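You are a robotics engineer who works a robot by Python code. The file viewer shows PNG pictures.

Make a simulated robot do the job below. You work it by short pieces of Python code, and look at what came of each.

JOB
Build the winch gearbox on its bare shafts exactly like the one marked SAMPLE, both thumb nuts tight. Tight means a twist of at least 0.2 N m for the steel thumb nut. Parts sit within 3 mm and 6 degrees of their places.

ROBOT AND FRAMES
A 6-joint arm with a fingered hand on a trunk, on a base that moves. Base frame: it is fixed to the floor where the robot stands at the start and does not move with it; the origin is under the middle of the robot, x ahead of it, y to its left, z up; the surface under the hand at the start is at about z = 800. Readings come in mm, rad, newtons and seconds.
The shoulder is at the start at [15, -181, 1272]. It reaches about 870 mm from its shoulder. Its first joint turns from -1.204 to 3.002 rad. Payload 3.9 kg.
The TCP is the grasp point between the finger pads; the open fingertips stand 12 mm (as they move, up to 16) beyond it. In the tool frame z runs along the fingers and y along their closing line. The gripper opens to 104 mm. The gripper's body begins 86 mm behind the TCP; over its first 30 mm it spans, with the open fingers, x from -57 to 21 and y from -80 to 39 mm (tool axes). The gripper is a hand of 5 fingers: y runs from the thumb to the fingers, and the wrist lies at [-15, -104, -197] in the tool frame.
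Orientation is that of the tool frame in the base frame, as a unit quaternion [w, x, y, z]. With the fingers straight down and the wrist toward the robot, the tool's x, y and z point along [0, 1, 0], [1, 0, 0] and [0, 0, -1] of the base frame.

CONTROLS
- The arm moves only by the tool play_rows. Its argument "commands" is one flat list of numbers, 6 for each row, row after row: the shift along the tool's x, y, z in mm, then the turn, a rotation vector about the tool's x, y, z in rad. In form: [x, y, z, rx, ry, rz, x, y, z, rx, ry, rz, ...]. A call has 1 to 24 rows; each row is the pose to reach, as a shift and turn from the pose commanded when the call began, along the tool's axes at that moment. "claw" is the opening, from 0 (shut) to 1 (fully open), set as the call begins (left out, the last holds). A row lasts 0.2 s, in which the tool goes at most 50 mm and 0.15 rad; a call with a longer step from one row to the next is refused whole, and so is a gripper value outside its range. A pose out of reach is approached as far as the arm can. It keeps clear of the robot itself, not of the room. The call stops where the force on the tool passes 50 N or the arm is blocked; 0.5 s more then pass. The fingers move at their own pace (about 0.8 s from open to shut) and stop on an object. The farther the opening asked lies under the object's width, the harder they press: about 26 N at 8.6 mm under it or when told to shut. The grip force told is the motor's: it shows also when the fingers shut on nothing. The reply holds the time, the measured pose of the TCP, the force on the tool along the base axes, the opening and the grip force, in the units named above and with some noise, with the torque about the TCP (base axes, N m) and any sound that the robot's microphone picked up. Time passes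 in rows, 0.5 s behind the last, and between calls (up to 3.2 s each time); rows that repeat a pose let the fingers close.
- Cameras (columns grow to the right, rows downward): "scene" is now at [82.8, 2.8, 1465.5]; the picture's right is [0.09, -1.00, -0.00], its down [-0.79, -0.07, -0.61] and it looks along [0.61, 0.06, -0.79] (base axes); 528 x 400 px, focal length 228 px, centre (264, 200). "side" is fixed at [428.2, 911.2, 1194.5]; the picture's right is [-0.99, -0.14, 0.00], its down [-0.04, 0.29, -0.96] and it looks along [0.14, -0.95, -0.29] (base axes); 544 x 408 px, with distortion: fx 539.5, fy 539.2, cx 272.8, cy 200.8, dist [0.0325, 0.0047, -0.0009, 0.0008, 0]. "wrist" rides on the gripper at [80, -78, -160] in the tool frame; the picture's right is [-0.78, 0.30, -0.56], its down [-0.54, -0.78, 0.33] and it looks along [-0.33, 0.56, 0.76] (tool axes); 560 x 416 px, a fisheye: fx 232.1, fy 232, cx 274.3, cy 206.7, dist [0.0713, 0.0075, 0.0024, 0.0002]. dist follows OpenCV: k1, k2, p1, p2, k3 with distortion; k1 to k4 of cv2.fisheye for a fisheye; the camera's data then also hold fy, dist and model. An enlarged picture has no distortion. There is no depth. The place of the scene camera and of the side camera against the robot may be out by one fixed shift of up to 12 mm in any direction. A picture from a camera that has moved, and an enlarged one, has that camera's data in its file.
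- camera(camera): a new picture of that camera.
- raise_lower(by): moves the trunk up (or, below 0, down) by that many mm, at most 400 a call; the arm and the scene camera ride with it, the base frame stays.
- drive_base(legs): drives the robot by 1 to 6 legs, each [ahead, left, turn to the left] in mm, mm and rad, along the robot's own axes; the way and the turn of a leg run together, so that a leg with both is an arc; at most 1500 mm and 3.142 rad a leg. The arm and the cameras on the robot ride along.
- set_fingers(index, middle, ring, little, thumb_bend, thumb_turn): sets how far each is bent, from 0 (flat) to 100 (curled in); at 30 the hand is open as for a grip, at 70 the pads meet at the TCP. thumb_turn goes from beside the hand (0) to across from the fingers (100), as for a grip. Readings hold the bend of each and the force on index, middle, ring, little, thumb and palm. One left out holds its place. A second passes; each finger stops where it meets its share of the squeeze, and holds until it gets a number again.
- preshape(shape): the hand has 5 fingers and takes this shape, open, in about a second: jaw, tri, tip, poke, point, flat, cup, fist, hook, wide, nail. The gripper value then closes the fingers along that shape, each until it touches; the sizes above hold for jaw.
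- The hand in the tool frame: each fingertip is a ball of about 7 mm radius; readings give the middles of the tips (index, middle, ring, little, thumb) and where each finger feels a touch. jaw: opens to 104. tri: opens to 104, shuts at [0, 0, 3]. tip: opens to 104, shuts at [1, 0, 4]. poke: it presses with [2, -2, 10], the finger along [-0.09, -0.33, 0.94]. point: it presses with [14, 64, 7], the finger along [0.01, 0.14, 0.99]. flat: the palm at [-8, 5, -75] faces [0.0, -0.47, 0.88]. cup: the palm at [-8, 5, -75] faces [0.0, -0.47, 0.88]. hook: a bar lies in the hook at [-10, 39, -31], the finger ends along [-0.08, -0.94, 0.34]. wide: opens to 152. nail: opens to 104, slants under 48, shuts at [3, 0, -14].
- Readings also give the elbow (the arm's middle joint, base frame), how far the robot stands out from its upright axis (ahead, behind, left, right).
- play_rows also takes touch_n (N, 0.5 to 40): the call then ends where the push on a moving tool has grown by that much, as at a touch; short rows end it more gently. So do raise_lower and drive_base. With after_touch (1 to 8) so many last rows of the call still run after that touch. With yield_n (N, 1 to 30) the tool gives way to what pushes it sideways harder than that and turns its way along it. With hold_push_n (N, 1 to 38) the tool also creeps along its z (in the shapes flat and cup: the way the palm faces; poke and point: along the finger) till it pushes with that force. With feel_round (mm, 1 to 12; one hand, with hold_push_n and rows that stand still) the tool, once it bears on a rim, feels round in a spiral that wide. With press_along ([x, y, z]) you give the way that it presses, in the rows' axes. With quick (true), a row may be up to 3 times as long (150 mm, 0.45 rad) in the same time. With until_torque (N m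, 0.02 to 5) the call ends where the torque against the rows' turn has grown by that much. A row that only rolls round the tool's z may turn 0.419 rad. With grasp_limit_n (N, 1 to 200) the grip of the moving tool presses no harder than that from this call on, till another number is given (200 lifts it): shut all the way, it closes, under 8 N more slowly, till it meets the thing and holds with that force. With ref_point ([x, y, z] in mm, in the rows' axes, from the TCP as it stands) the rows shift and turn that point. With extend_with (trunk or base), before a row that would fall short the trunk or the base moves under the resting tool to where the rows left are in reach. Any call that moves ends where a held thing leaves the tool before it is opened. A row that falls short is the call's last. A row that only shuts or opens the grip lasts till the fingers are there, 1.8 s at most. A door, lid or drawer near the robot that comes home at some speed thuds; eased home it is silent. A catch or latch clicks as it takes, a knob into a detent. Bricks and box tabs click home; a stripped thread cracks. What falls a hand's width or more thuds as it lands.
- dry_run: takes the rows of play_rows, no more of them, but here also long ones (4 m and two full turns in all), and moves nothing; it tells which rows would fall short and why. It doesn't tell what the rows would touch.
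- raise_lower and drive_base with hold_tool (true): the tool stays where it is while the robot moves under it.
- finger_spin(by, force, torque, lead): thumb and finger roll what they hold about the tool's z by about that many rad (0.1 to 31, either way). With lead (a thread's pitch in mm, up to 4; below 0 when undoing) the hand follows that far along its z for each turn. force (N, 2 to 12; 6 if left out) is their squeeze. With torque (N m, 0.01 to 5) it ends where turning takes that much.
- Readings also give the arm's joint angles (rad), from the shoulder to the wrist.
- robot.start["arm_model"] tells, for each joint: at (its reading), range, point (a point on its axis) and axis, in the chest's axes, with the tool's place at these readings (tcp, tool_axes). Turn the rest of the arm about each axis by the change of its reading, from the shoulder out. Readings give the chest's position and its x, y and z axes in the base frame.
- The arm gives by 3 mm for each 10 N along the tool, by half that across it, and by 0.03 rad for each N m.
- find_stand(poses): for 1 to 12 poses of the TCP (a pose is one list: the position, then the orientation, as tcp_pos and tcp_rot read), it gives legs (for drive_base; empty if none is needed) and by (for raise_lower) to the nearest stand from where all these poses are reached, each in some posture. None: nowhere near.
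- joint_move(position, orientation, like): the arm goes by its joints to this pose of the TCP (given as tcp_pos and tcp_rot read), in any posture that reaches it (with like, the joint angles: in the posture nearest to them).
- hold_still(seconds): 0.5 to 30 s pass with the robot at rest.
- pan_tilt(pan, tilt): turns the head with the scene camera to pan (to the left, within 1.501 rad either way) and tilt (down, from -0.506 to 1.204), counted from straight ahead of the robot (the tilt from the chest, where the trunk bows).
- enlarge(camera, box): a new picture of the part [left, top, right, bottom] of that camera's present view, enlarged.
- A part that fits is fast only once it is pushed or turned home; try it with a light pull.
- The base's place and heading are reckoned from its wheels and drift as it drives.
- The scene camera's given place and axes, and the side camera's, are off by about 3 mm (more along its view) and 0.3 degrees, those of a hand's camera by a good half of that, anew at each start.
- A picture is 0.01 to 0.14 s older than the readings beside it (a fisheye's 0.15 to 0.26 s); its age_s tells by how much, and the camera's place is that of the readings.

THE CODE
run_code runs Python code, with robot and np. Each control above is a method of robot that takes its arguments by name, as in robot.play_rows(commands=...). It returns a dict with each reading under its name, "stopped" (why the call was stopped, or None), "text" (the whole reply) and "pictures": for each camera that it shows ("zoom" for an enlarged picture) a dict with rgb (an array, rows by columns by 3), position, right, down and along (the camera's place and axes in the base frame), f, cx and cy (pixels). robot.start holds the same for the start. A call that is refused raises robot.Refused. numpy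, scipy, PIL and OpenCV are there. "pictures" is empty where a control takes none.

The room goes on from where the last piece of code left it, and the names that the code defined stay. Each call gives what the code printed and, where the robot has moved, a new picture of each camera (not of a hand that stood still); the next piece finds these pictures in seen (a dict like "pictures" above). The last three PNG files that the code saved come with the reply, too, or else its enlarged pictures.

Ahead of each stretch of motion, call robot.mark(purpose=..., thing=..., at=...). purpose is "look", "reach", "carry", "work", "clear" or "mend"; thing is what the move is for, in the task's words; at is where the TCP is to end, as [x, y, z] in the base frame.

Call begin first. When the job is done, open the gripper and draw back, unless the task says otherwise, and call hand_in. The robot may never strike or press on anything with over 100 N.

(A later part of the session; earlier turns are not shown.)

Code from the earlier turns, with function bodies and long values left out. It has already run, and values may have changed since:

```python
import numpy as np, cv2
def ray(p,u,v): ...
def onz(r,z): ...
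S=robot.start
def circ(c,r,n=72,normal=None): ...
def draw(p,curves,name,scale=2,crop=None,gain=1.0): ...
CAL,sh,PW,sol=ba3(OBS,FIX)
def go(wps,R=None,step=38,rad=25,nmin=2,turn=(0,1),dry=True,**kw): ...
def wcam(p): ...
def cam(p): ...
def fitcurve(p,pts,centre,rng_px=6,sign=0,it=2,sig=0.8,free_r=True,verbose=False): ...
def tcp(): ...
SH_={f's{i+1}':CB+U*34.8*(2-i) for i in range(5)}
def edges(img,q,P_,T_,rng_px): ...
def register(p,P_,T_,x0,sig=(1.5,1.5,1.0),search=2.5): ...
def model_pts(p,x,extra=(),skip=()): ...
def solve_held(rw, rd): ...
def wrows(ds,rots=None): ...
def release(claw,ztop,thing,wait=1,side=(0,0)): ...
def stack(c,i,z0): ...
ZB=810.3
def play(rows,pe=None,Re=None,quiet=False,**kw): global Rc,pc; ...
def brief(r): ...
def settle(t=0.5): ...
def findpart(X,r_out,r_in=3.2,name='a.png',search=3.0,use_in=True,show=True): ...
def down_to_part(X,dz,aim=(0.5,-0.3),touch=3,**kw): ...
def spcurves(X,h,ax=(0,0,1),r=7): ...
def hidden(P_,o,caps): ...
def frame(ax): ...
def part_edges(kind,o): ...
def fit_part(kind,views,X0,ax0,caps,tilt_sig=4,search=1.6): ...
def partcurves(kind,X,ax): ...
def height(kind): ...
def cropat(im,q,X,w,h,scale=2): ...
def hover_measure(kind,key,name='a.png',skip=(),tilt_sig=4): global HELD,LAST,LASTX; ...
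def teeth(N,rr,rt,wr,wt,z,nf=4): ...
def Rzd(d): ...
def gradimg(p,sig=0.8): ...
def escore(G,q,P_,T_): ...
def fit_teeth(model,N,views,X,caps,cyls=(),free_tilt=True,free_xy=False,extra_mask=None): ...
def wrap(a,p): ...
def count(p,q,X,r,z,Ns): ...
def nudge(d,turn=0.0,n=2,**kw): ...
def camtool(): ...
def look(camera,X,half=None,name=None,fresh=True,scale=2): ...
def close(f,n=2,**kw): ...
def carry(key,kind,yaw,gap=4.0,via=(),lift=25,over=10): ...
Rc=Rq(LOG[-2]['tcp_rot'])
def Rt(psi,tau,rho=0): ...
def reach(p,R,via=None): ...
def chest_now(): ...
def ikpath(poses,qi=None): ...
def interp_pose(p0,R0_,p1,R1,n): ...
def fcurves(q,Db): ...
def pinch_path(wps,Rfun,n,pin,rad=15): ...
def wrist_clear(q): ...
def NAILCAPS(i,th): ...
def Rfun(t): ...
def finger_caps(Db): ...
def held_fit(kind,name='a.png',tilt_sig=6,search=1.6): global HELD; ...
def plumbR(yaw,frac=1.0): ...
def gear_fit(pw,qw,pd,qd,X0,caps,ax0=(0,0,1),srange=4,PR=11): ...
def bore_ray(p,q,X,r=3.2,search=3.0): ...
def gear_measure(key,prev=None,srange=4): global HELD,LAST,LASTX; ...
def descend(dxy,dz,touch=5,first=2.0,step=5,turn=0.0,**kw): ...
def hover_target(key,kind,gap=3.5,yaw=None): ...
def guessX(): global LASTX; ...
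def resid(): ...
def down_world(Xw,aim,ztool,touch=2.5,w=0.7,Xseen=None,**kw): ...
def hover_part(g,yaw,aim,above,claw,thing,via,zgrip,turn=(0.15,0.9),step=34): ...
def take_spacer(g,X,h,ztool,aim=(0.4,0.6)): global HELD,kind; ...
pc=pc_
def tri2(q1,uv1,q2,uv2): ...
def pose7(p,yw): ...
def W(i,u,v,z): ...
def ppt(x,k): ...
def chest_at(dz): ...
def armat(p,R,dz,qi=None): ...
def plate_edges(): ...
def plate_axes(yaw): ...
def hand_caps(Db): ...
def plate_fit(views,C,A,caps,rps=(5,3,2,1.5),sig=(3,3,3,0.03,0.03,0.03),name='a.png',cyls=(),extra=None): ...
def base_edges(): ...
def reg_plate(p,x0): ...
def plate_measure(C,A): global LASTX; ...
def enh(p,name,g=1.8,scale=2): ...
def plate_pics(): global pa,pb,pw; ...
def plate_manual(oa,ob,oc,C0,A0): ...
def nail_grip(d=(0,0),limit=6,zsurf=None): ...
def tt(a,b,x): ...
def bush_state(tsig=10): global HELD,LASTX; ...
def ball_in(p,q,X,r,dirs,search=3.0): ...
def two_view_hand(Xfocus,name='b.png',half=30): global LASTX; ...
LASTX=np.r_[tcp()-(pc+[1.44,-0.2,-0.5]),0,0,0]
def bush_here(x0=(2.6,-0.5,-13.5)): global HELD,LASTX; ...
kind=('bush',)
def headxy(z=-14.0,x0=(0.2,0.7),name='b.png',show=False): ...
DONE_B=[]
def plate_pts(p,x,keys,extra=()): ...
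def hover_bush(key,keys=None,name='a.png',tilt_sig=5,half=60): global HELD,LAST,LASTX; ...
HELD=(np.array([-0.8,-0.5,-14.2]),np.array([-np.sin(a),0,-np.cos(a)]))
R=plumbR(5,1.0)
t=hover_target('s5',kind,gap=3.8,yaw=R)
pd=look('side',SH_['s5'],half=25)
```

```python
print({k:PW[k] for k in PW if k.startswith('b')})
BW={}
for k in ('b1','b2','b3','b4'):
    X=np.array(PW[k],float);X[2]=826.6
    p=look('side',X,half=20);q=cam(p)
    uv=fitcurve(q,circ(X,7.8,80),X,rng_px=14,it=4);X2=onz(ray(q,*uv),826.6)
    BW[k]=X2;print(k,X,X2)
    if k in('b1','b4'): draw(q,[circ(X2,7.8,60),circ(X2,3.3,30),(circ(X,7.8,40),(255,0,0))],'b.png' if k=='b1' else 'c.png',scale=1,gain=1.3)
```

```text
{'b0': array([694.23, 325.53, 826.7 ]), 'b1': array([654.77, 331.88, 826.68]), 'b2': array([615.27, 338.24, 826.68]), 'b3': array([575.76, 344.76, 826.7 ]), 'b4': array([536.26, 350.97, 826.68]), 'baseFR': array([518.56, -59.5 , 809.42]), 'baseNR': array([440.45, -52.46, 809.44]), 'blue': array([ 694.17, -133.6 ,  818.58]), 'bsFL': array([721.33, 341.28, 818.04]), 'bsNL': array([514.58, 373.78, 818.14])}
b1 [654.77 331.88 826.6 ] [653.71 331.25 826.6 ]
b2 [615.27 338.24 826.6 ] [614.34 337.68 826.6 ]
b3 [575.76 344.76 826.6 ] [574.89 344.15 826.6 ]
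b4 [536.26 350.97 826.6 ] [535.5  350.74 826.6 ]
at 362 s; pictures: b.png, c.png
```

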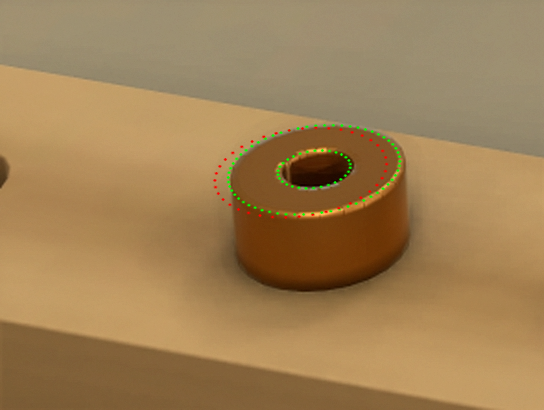

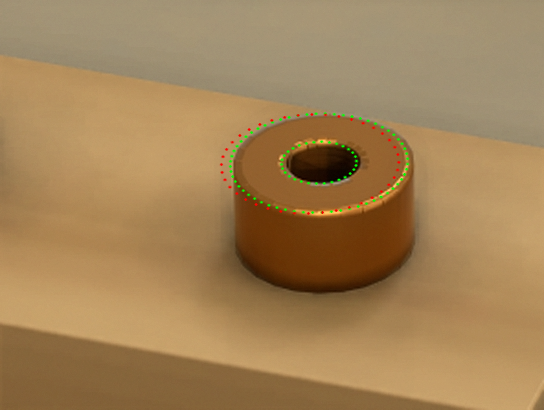

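```python
DONE_B.append('s5')
r=release(0.21,893,'bronze bushing',wait=2,side=(2,3))
pd=look('side',SH_['s5'],half=25)
draw(cam(pd),[circ(SH_['s5']*[1,1,0]+[0,0,ZB+71],8,50),(circ(SH_['s5']*[1,1,0]+[0,0,ZB+63],8,50),(255,255,0))],'c.png',gain=1.3)
TRUEOFF=np.array([1.35,0.3,-0.8]);BAIM=(2.8,-0.2)
g=BW['b1']
r=hover_part(g,38,BAIM,-1.0,0.21,'bronze bushing',[[pc[0]+25,pc[1]+45,903],[g[0]-25,g[1]-50,868]],-15,step=38)
two_view_hand(tcp()+[0,0,5],name='a.png')
X=findpart(g+LASTX[:3],7.8,r_in=3.3,name='b.png');print('world by sight',X-LASTX[:3],'map',g)
```

```text
t 364.2 | pos [489.8, 17.6, 890.5] cmd [487.17  18.63 893.  ] | F [0.3, 0.0, 0.6] | w 22.1 gf 0.1 ff [0.0, 0.0, 0.1, 0.0, 0.0, 0.0] | tips [2.9, 17.4, -14.9] [1.4, -18.5, -15.1]
t 368.0 | pos [653.3, 327.3, 822.4] cmd [654.24 328.86 826.4 ] | F [-0.7, 0.1, 0.4] | w 22.1 gf 0.1 ff [0.0, 0.1, 0.0, 0.0, 0.0, 0.1] | tips [2.9, 17.4, -14.9] [1.4, -18.5, -15.1]
balls in tool [array([  2.41,  17.44, -13.12]), array([  1.63, -19.37, -14.29])] true-cmd [-0.    0.42 -2.05] res 0.15
part [653.07 329.1  824.95] in tool [ 1.58  0.43 -2.25] score 3.06
world by sight [653.61 330.79 826.6 ] map [653.71 331.25 826.6 ]
at 368 s; pictures: scene, wrist, side, c.png, a.png, b.png
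```

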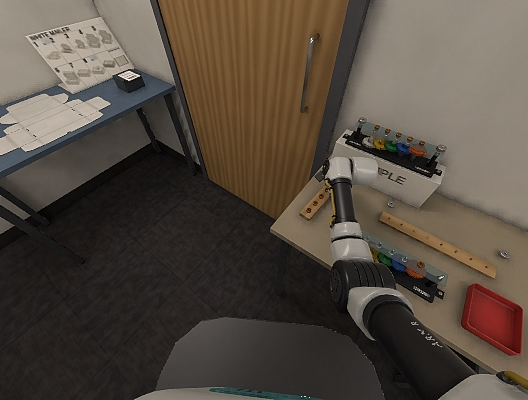

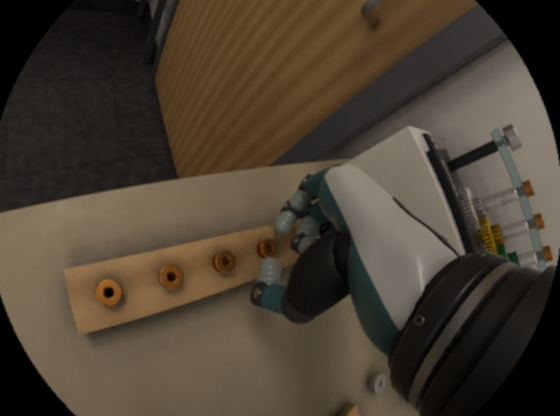

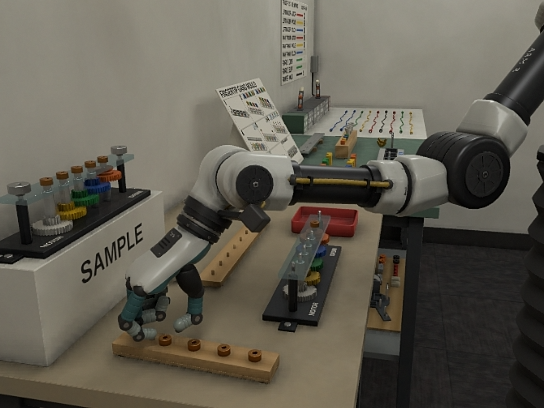

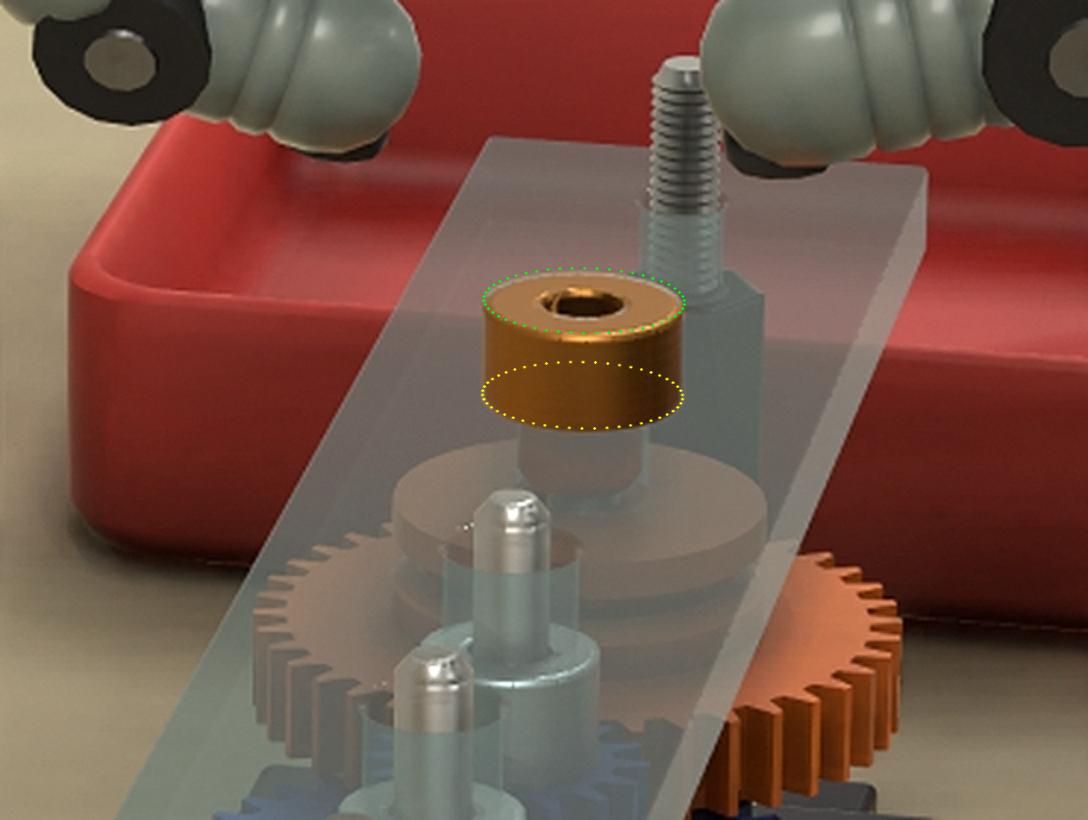

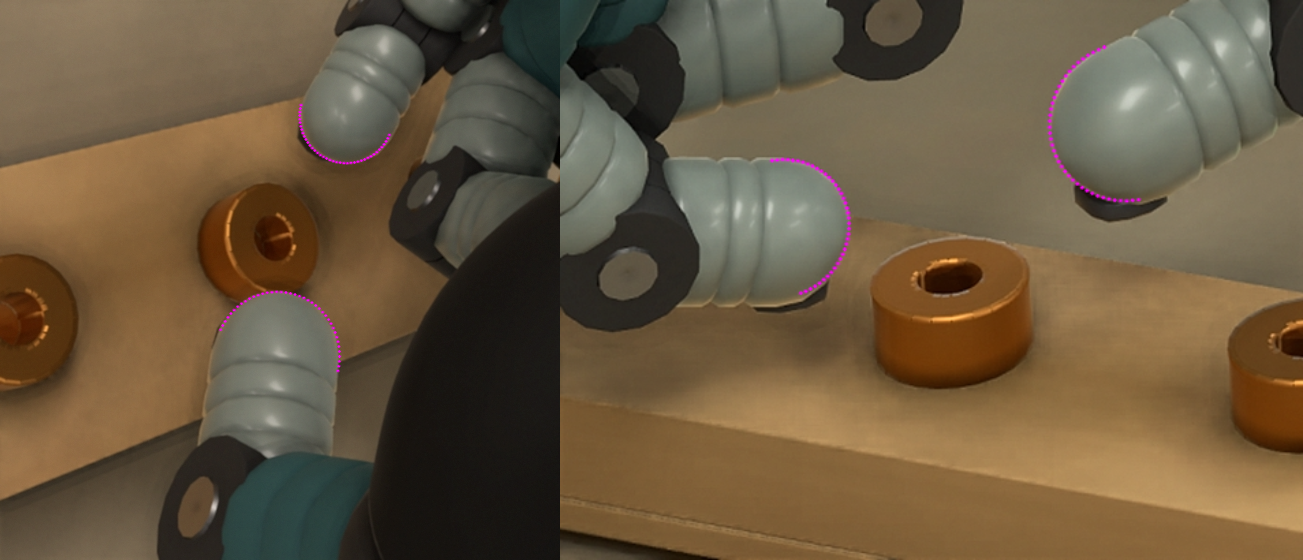

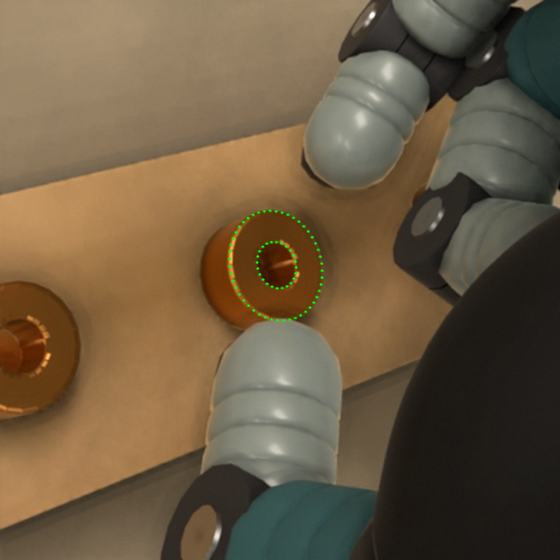

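```python
dw=Rc@np.array([-0.45,0.1,0])
r=descend(dw[:2],12.8,touch=2.0,first=1.5,step=3.5);settle();print(S['finger forces'],S['mean force'],S['touch'])
guessX();two_view_hand(tcp()+[0,0,10],name='a.png')
X=findpart(g+LASTX[:3],7.8,r_in=3.3,name='b.png');print('world by sight',X-LASTX[:3],'map',g)
```

```text
t 370.1 | pos [656.8, 326.7, 811.8] cmd [654.6  328.57 813.6 ] | F [0.1, 0.1, 0.0] | w 22.3 gf 0.1 ff [0.5, 0.1, 0.0, 0.0, 0.0, 0.1] | tips [2.9, 17.4, -14.9] [1.4, -18.5, -15.1]
   > touch: [[6.3, 14.0, -6.3], -, -, -, -]
[0.5, 0.1, 0.1, 0.1, 0.0, 0.0] [-0.02, 0.25, 0.45] [[5.9, 13.9, -7.8], None, None, None, None]
balls in tool [array([  2.13,  17.33, -13.02]), array([  1.86, -19.39, -14.41])] true-cmd [ 1.04  0.1  -0.78] res 0.08
part [654.68 329.34 825.58] in tool [  3.39   0.12 -13.78] score 2.86
world by sight [653.62 331.4  826.6 ] map [653.71 331.25 826.6 ]
at 371 s; pictures: scene, wrist, side, a.png, b.png
```

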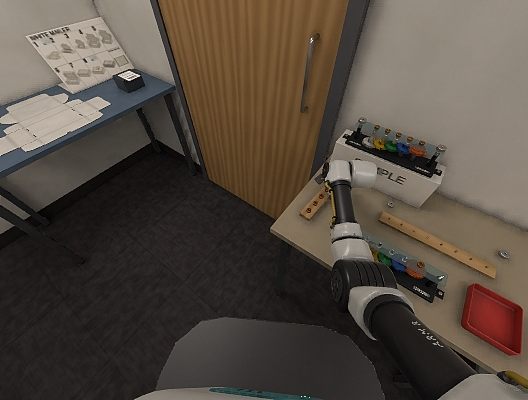

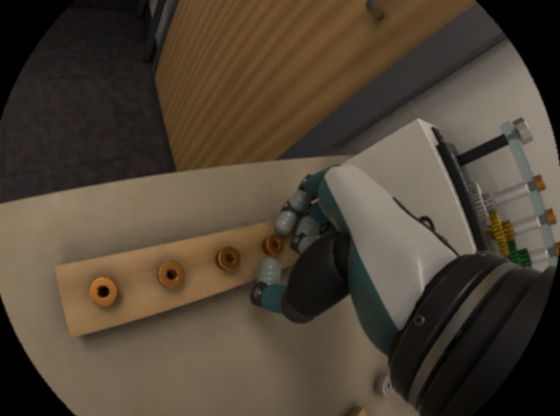

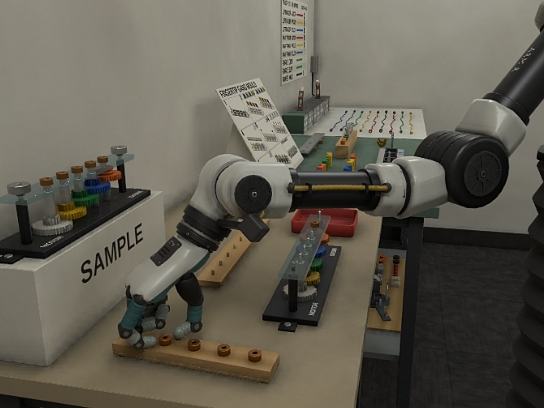

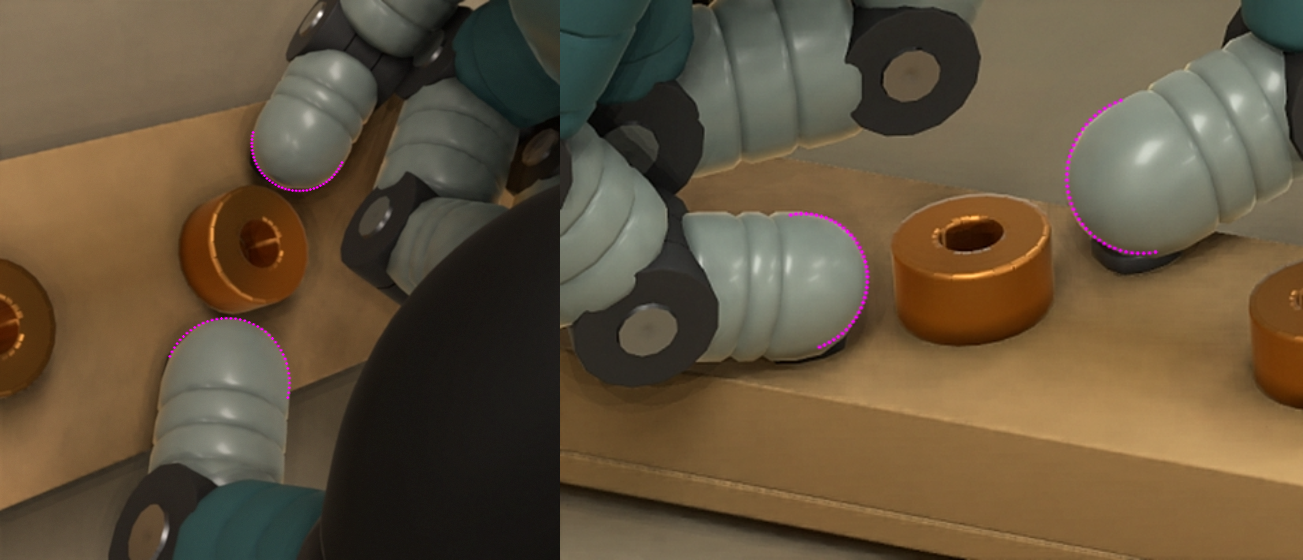

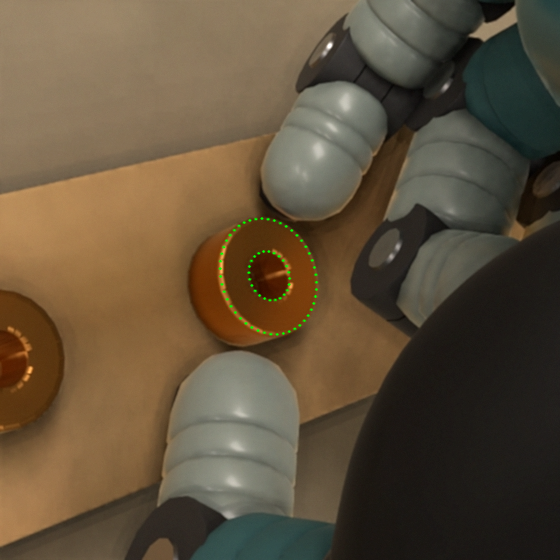

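```python
r=play([[0.25,0.2,1.6,0,0,0]]*3,hold_push_n=3.5);settle();print(S['finger forces'],S['mean force'],S['touch'])
two_view_hand(tcp()+[0,0,10],name='a.png')
X=findpart(g+LASTX[:3],7.8,r_in=3.3,name='b.png');print('world by sight',X-LASTX[:3],'map',g)
```

```text
t 371.3 | pos [657.0, 327.2, 811.7] cmd [654.6  328.89 811.7 ] | F [0.0, -1.0, 4.5] | w 21.7 gf 0.0 ff [3.8, 0.0, 0.0, 0.0, 0.5, 0.0] | tips [2.9, 17.4, -14.9] [1.4, -18.5, -15.1]
   > mean force: [1.47, -0.81, 3.94]
   > touch: [[5.8, 12.6, -7.3], -, -, -, [1.9, -18.7, -7.5]]
[4.0, 0.0, 0.1, 0.1, 0.2, 0.1] [0.48, -1.11, 3.92] [[6.3, 12.9, -6.9], None, None, None, None]
balls in tool [array([  2.14,  16.85, -13.16]), array([  1.76, -19.29, -14.29])] true-cmd [1.1  0.7  0.97] res 0.18
part [653.28 330.09 824.33] in tool [  3.05  -0.45 -13.94] score 2.93
world by sight [653.39 331.67 826.6 ] map [653.71 331.25 826.6 ]
at 372 s; pictures: scene, wrist, side, a.png, b.png
```

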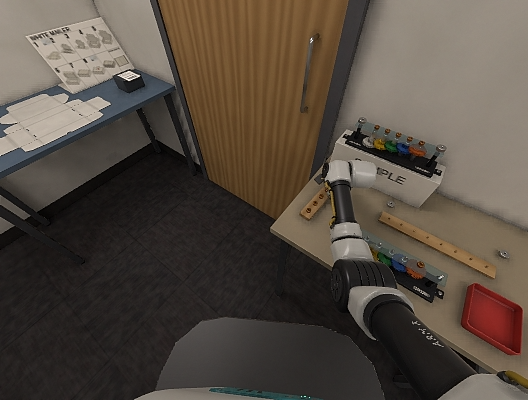

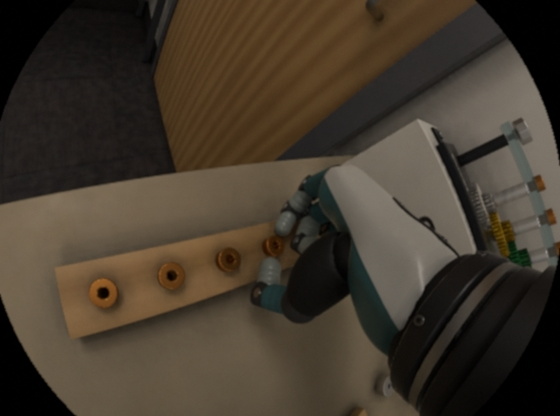

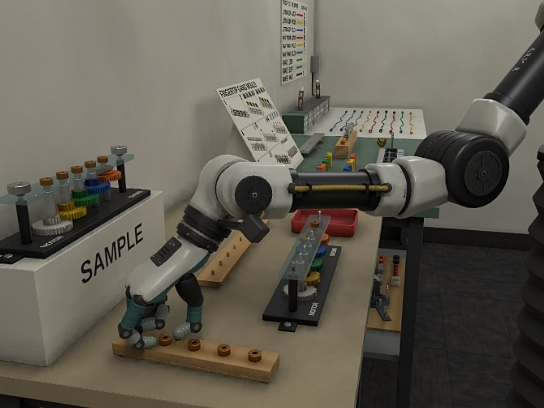

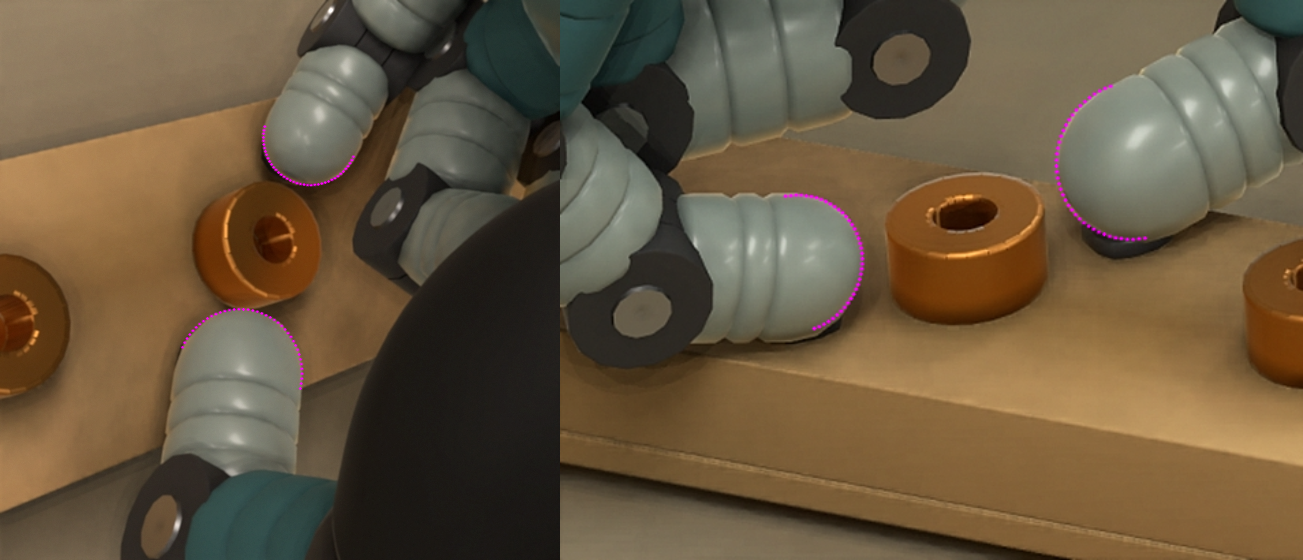

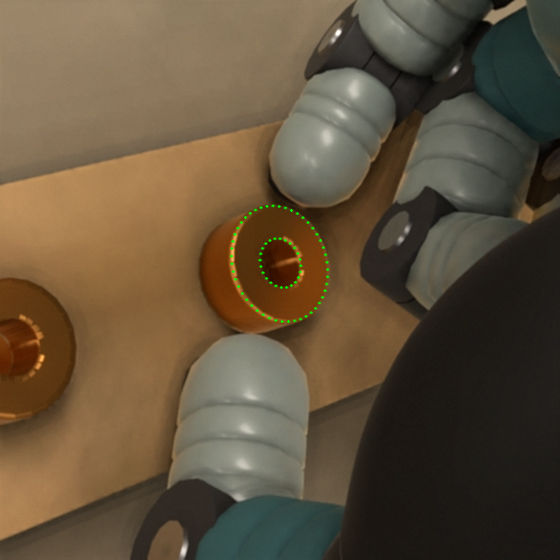

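```python
r=play([[0,0,0,0,0,0]]*2,claw=0,grasp_limit_n=6,hold_push_n=2.5)
a=headxy(-13.9,(2.8,0))
robot.mark(purpose='carry',thing='bronze bushing',at=[float(SH_['s4'][0]),float(SH_['s4'][1]),868.0])
pc[2]=812.6
r=play(wrows([[0,0,z] for z in (1.5,4,9,15,20)]))
settle();print(S['finger forces'],S['touch'],S['fingertips'][0],S['fingertips'][4],S['width'],S['gripper_force'])
guessX();two_view_hand(tcp()+[0,0,12],name='b.png')
HELD=(np.array([2.6,-0.3,-14.0]),np.array([0,0,-1.]))
bush_state()
```

```text
t 372.8 | pos [655.1, 328.2, 810.0] cmd [654.6  328.89 810.  ] | F [0.7, 0.7, 1.3] | w 14.0 gf 6.1 ff [4.8, 0.0, 0.0, 0.1, 2.5, 0.0] | tips [2.9, 13.8, -15.8] [3.2, -14.7, -16.4]
   > mean force: [1.39, 0.33, 3.31]
   > touch: [[4.6, 10.6, -11.6], -, -, -, [4.2, -8.3, -15.9]]
part [652.69 330.13 823.9 ] in tool [  2.99  -0.62 -13.9 ] score 2.78
t 374.2 | pos [655.6, 327.6, 828.4] cmd [654.6  328.89 832.6 ] | F [-0.1, -0.5, -0.1] | w 10.8 gf 3.0 ff [2.9, 0.0, 0.0, 0.1, 2.9, 0.0] | tips [2.6, 12.2, -11.7] [3.1, -13.7, -14.9]
   > touch: [[2.3, 7.1, -13.0], -, -, -, [4.6, -8.4, -14.5]]
[3.0, 0.1, 0.0, 0.0, 2.9, 0.0] [[2.2, 7.4, -13.1], None, None, None, [4.1, -7.9, -14.6]] [2.6, 12.2, -11.7] [3.1, -13.7, -14.9] 10.9 3.2
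balls in tool [array([  1.92,  12.25, -13.16]), array([  1.97, -14.32, -14.28])] true-cmd [-0.32  0.4  -2.55] res 0.34
slide 0.64 inl ['0.55/91', '0.53/116'] | tilt deg [-0.13  0.56] | in tool [  3.    -0.79 -12.89] [0.52 0.5 ]
head centre in tool [ 2.97 -0.82 -8.89] bottom [ 2.87 -0.92  2.11] tilt 0.7166089424566671
at 375 s; pictures: scene, wrist, side, b.png, a.png
```

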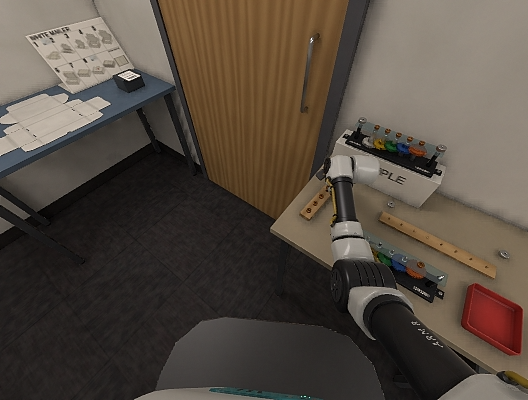

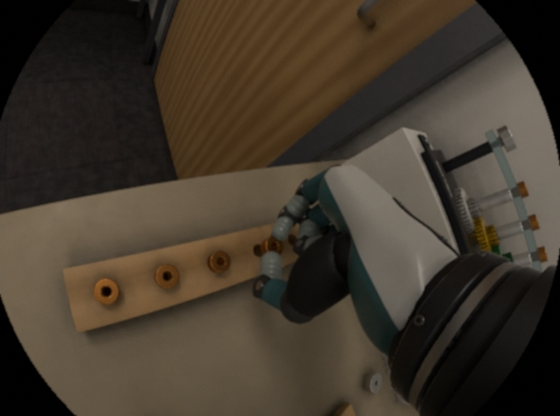

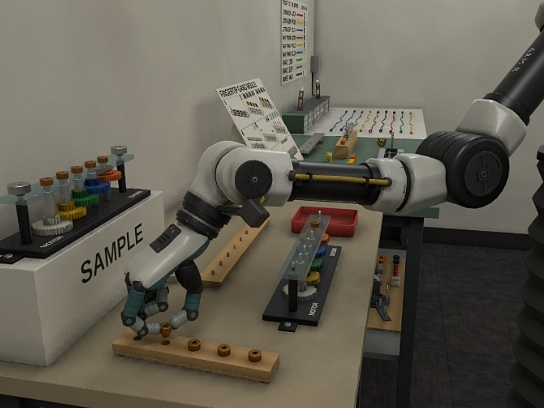

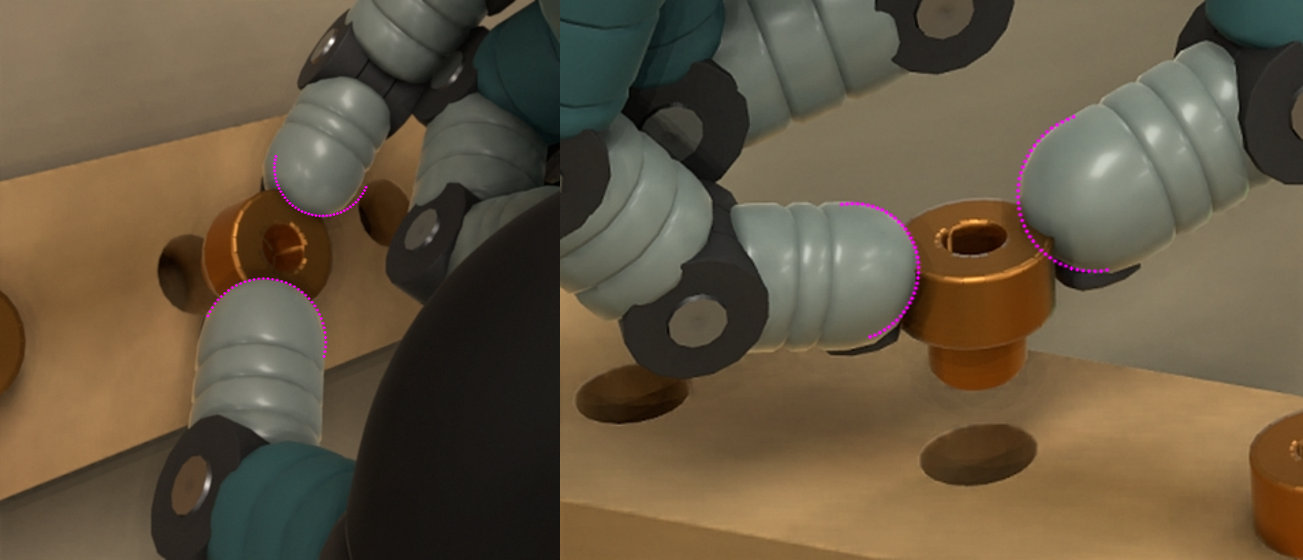

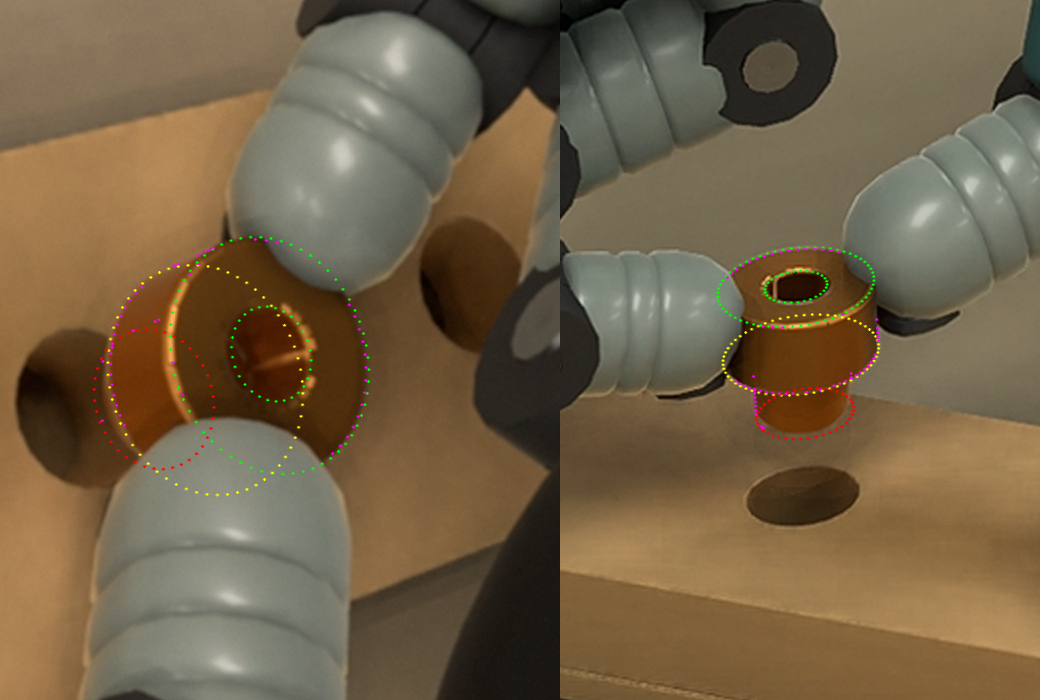

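```python
def carry_bush(key,yaw,gap=4.2,step=24):
    t=hover_target(key,kind,gap=gap,yaw=yaw)
    d=t[:2]-pc[:2];L_=np.linalg.norm(d);d/=L_
    wps=[[pc[0]+d[0]*8,pc[1]+d[1]*8,866],[pc[0]+d[0]*min(100,L_*0.35),pc[1]+d[1]*min(100,L_*0.35),t[2]+12],[t[0]-d[0]*45,t[1]-d[1]*45,t[2]+12],[t[0],t[1],t[2]+8],t]
    r=go(wps,R=yaw,step=step,rad=28,turn=(0.1,0.85))
    if r is not None: settle();guessX();print(S['finger forces'],LASTX)
    return r
TRUEOFF=np.array([1.3,0.1,-1.0])
r=carry_bush('s4',10)
off=hover_bush('s4',tilt_sig=8);print(np.degrees(np.arcsin(HELD[1][:2])))
```

```text
t 380.0 | pos [490.3, 48.8, 882.7] cmd [489.92  50.24 884.46] | F [-0.5, 0.2, 1.2] | w 10.6 gf 2.8 ff [2.0, 0.1, 0.0, 0.1, 2.0, 0.0] | tips [2.9, 10.8, -13.8] [3.1, -13.7, -14.9]
   > touch: [[1.9, 6.3, -9.2], -, -, -, [2.4, -8.5, -7.8]]
[2.0, 0.0, 0.0, 0.0, 2.0, 0.0] [-0.62 -1.54 -0.86  0.    0.    0.  ]
reg [-0.66 -1.91 -0.18] true-cmd [ 1.34  0.47 -1.68] inl 0.39/248 | slide [ 0.1  -0.07  0.09] inl ['0.39/88', '0.33/117'] | tilt deg [-2.93 -0.49] | in tool [  2.87  -1.24 -14.73]
bottom off shaft [0.4  0.42 5.31] top off [-0.37  0.3  20.29]
[ 0.36 -2.94]
at 381 s; pictures: scene, wrist, side, a.png
```

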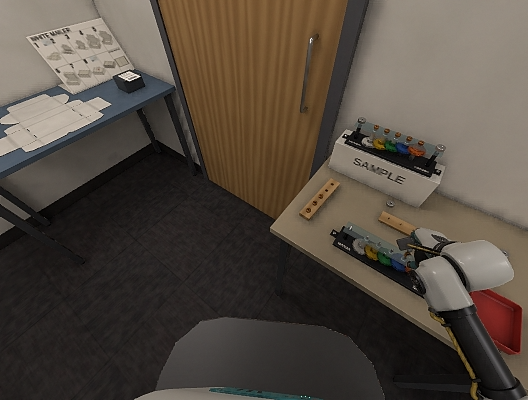

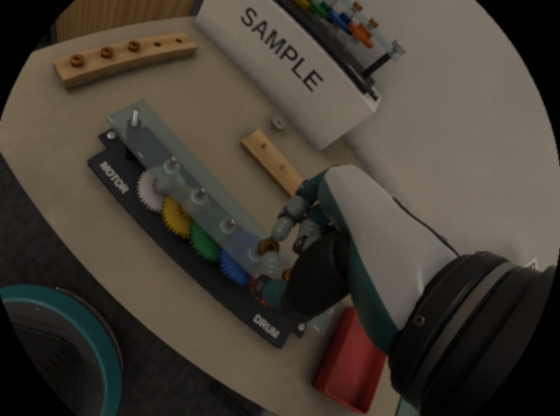

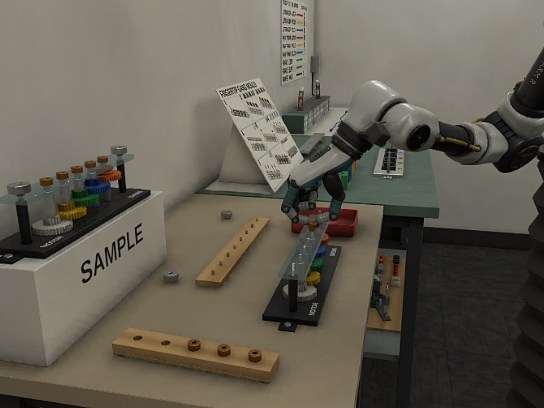

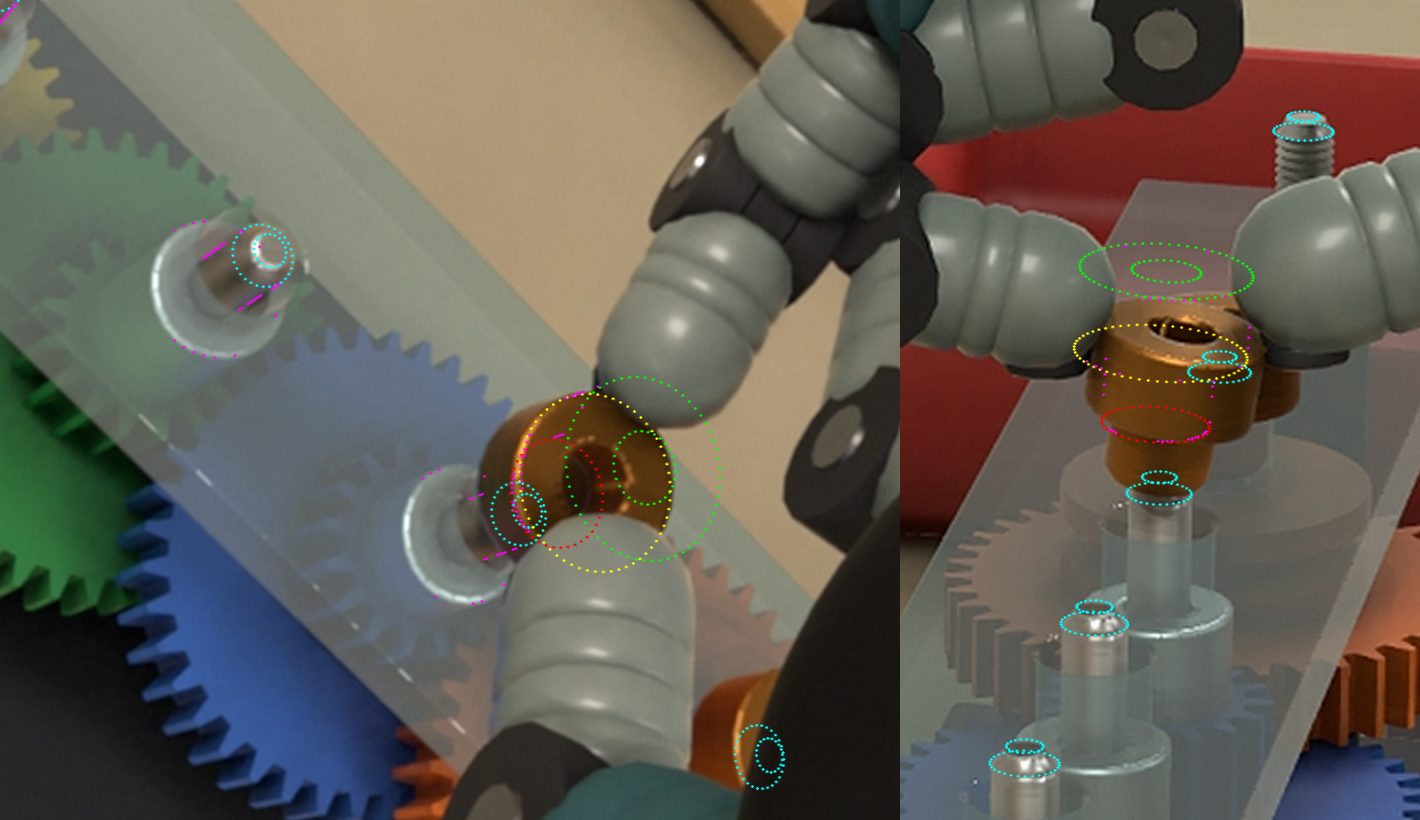

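```python
ax=np.array([0.09,-0.13,-1.0]);HELD=(np.array([4.3,-2.2,-9.6]),ax/np.linalg.norm(ax))
off=hover_bush('s4',tilt_sig=10);print(np.degrees(np.arcsin(HELD[1][:2])))
pd=look('side',SH_['s4']+[0,0,8],half=20,name='c.png')
```

```text
reg [-0.8  -1.88  0.47] true-cmd [ 1.48  0.44 -2.33] inl 0.45/217 | slide [ 0.22 -0.15  0.19] inl ['0.59/100', '0.56/140'] | tilt deg [-8.82  3.55] | in tool [  4.88  -2.73 -10.45]
bottom off shaft [0.14 1.16 0.47] top off [-2.17  2.09 15.26]
[ 5.37 -8.06]
at 381 s; pictures: a.png, c.png
```

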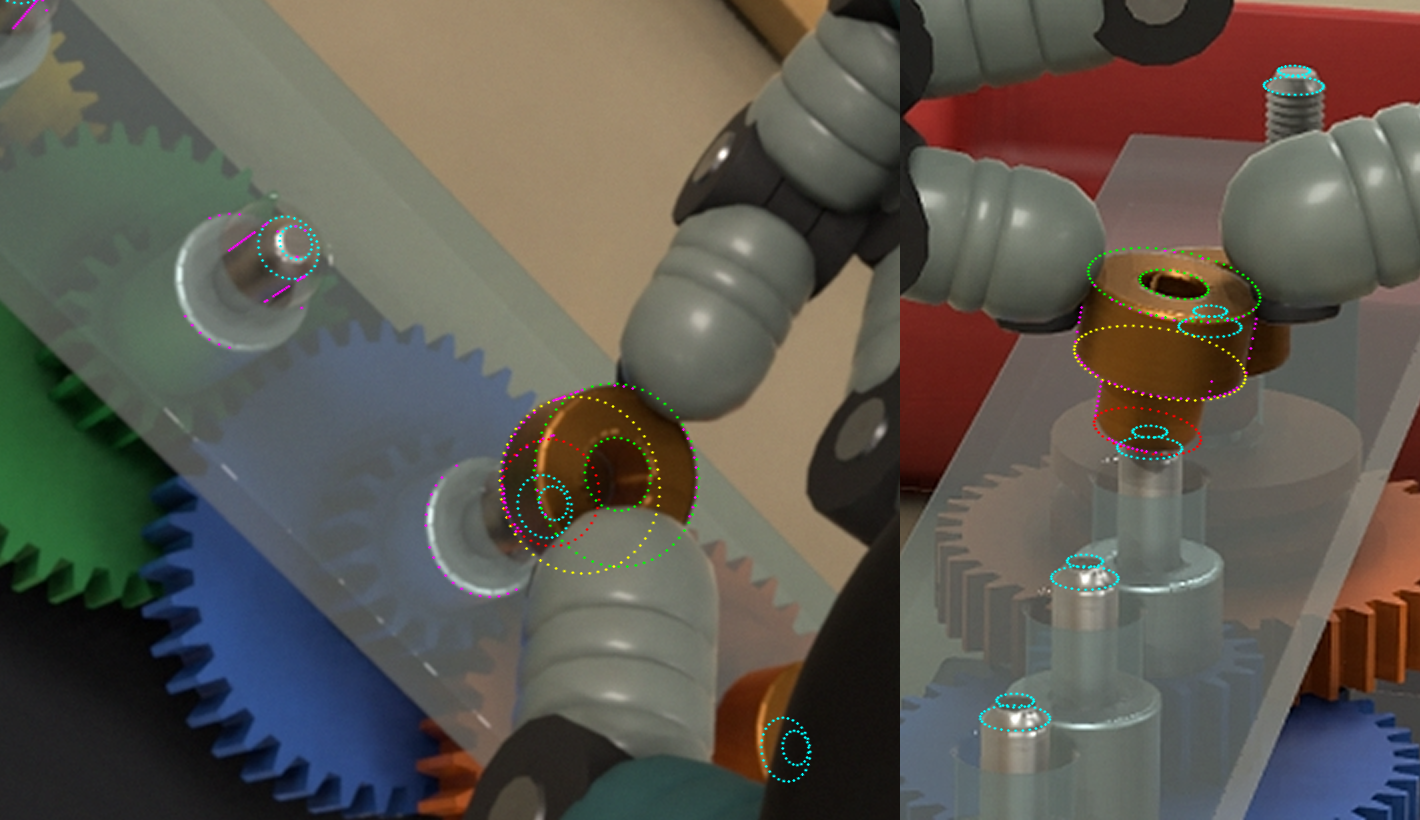

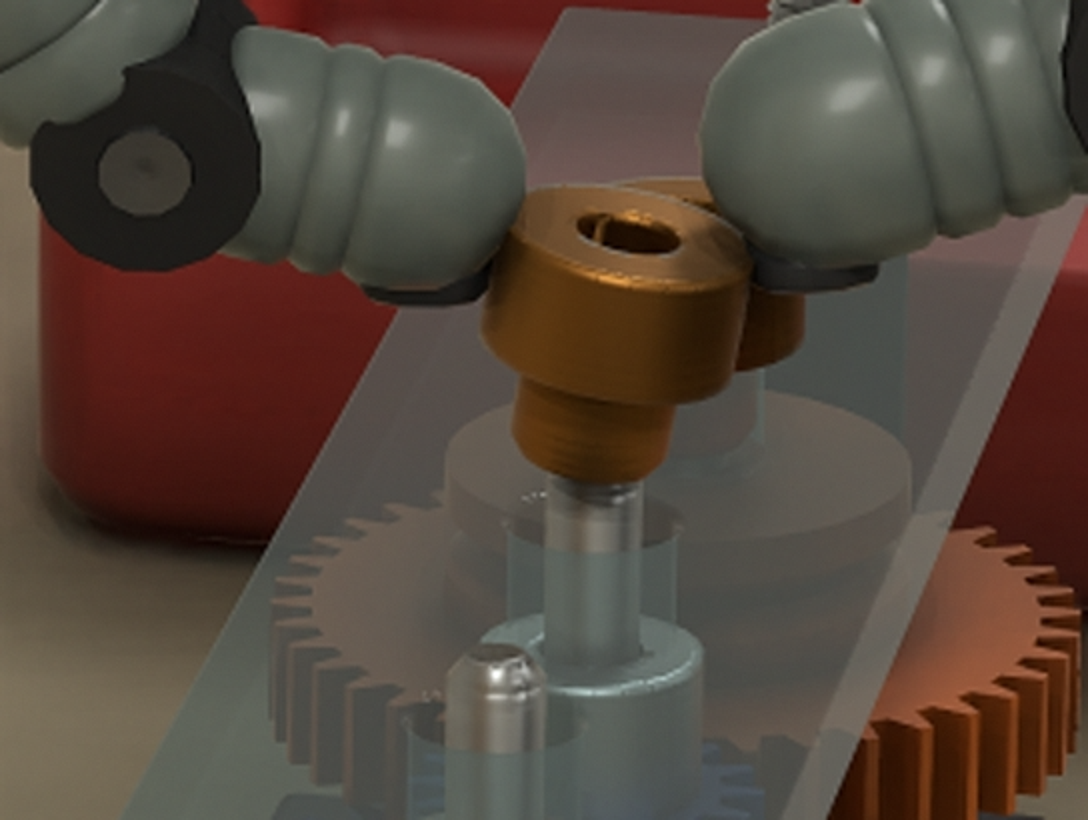

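```python
r=play(wrows([[0,-0.6,-0.9],[0.2,-0.9,-2.4],[1.0,-1.3,-3.9],[1.7,-1.6,-5.8],[1.9,-1.7,-8.0]]),touch_n=3);settle();print(S['finger forces'],S['mean force'],S['touch'])
pw=look('wrist',SH_['s4']+[0,0,5],half=40,name='b.png');pd=look('side',SH_['s4']+[0,0,3],half=20,name='c.png')
```

```text
t 382.2 | pos [491.8, 47.6, 877.3] cmd [491.38  48.74 879.3 ] | F [1.2, 0.8, 0.9] | w 9.9 gf 4.7 ff [3.5, 0.1, 0.0, 0.0, 2.7, 0.0] | tips [2.9, 10.8, -13.8] [3.1, -13.7, -14.9]
   > touch: [[1.4, 6.5, -9.0], -, -, -, [1.8, -8.6, -8.5]]
   > stopped in row 5: the force on the tool changed by as much as was asked; the commanded pose now lies on the row's line, as far along as the tool got
[3.1, 0.1, 0.0, 0.0, 2.5, 0.0] [0.37, 0.03, 0.79] [[1.8, 5.8, -8.7], None, None, None, [1.7, -7.8, -9.0]]
at 383 s; pictures: scene, wrist, side, b.png, c.png
```

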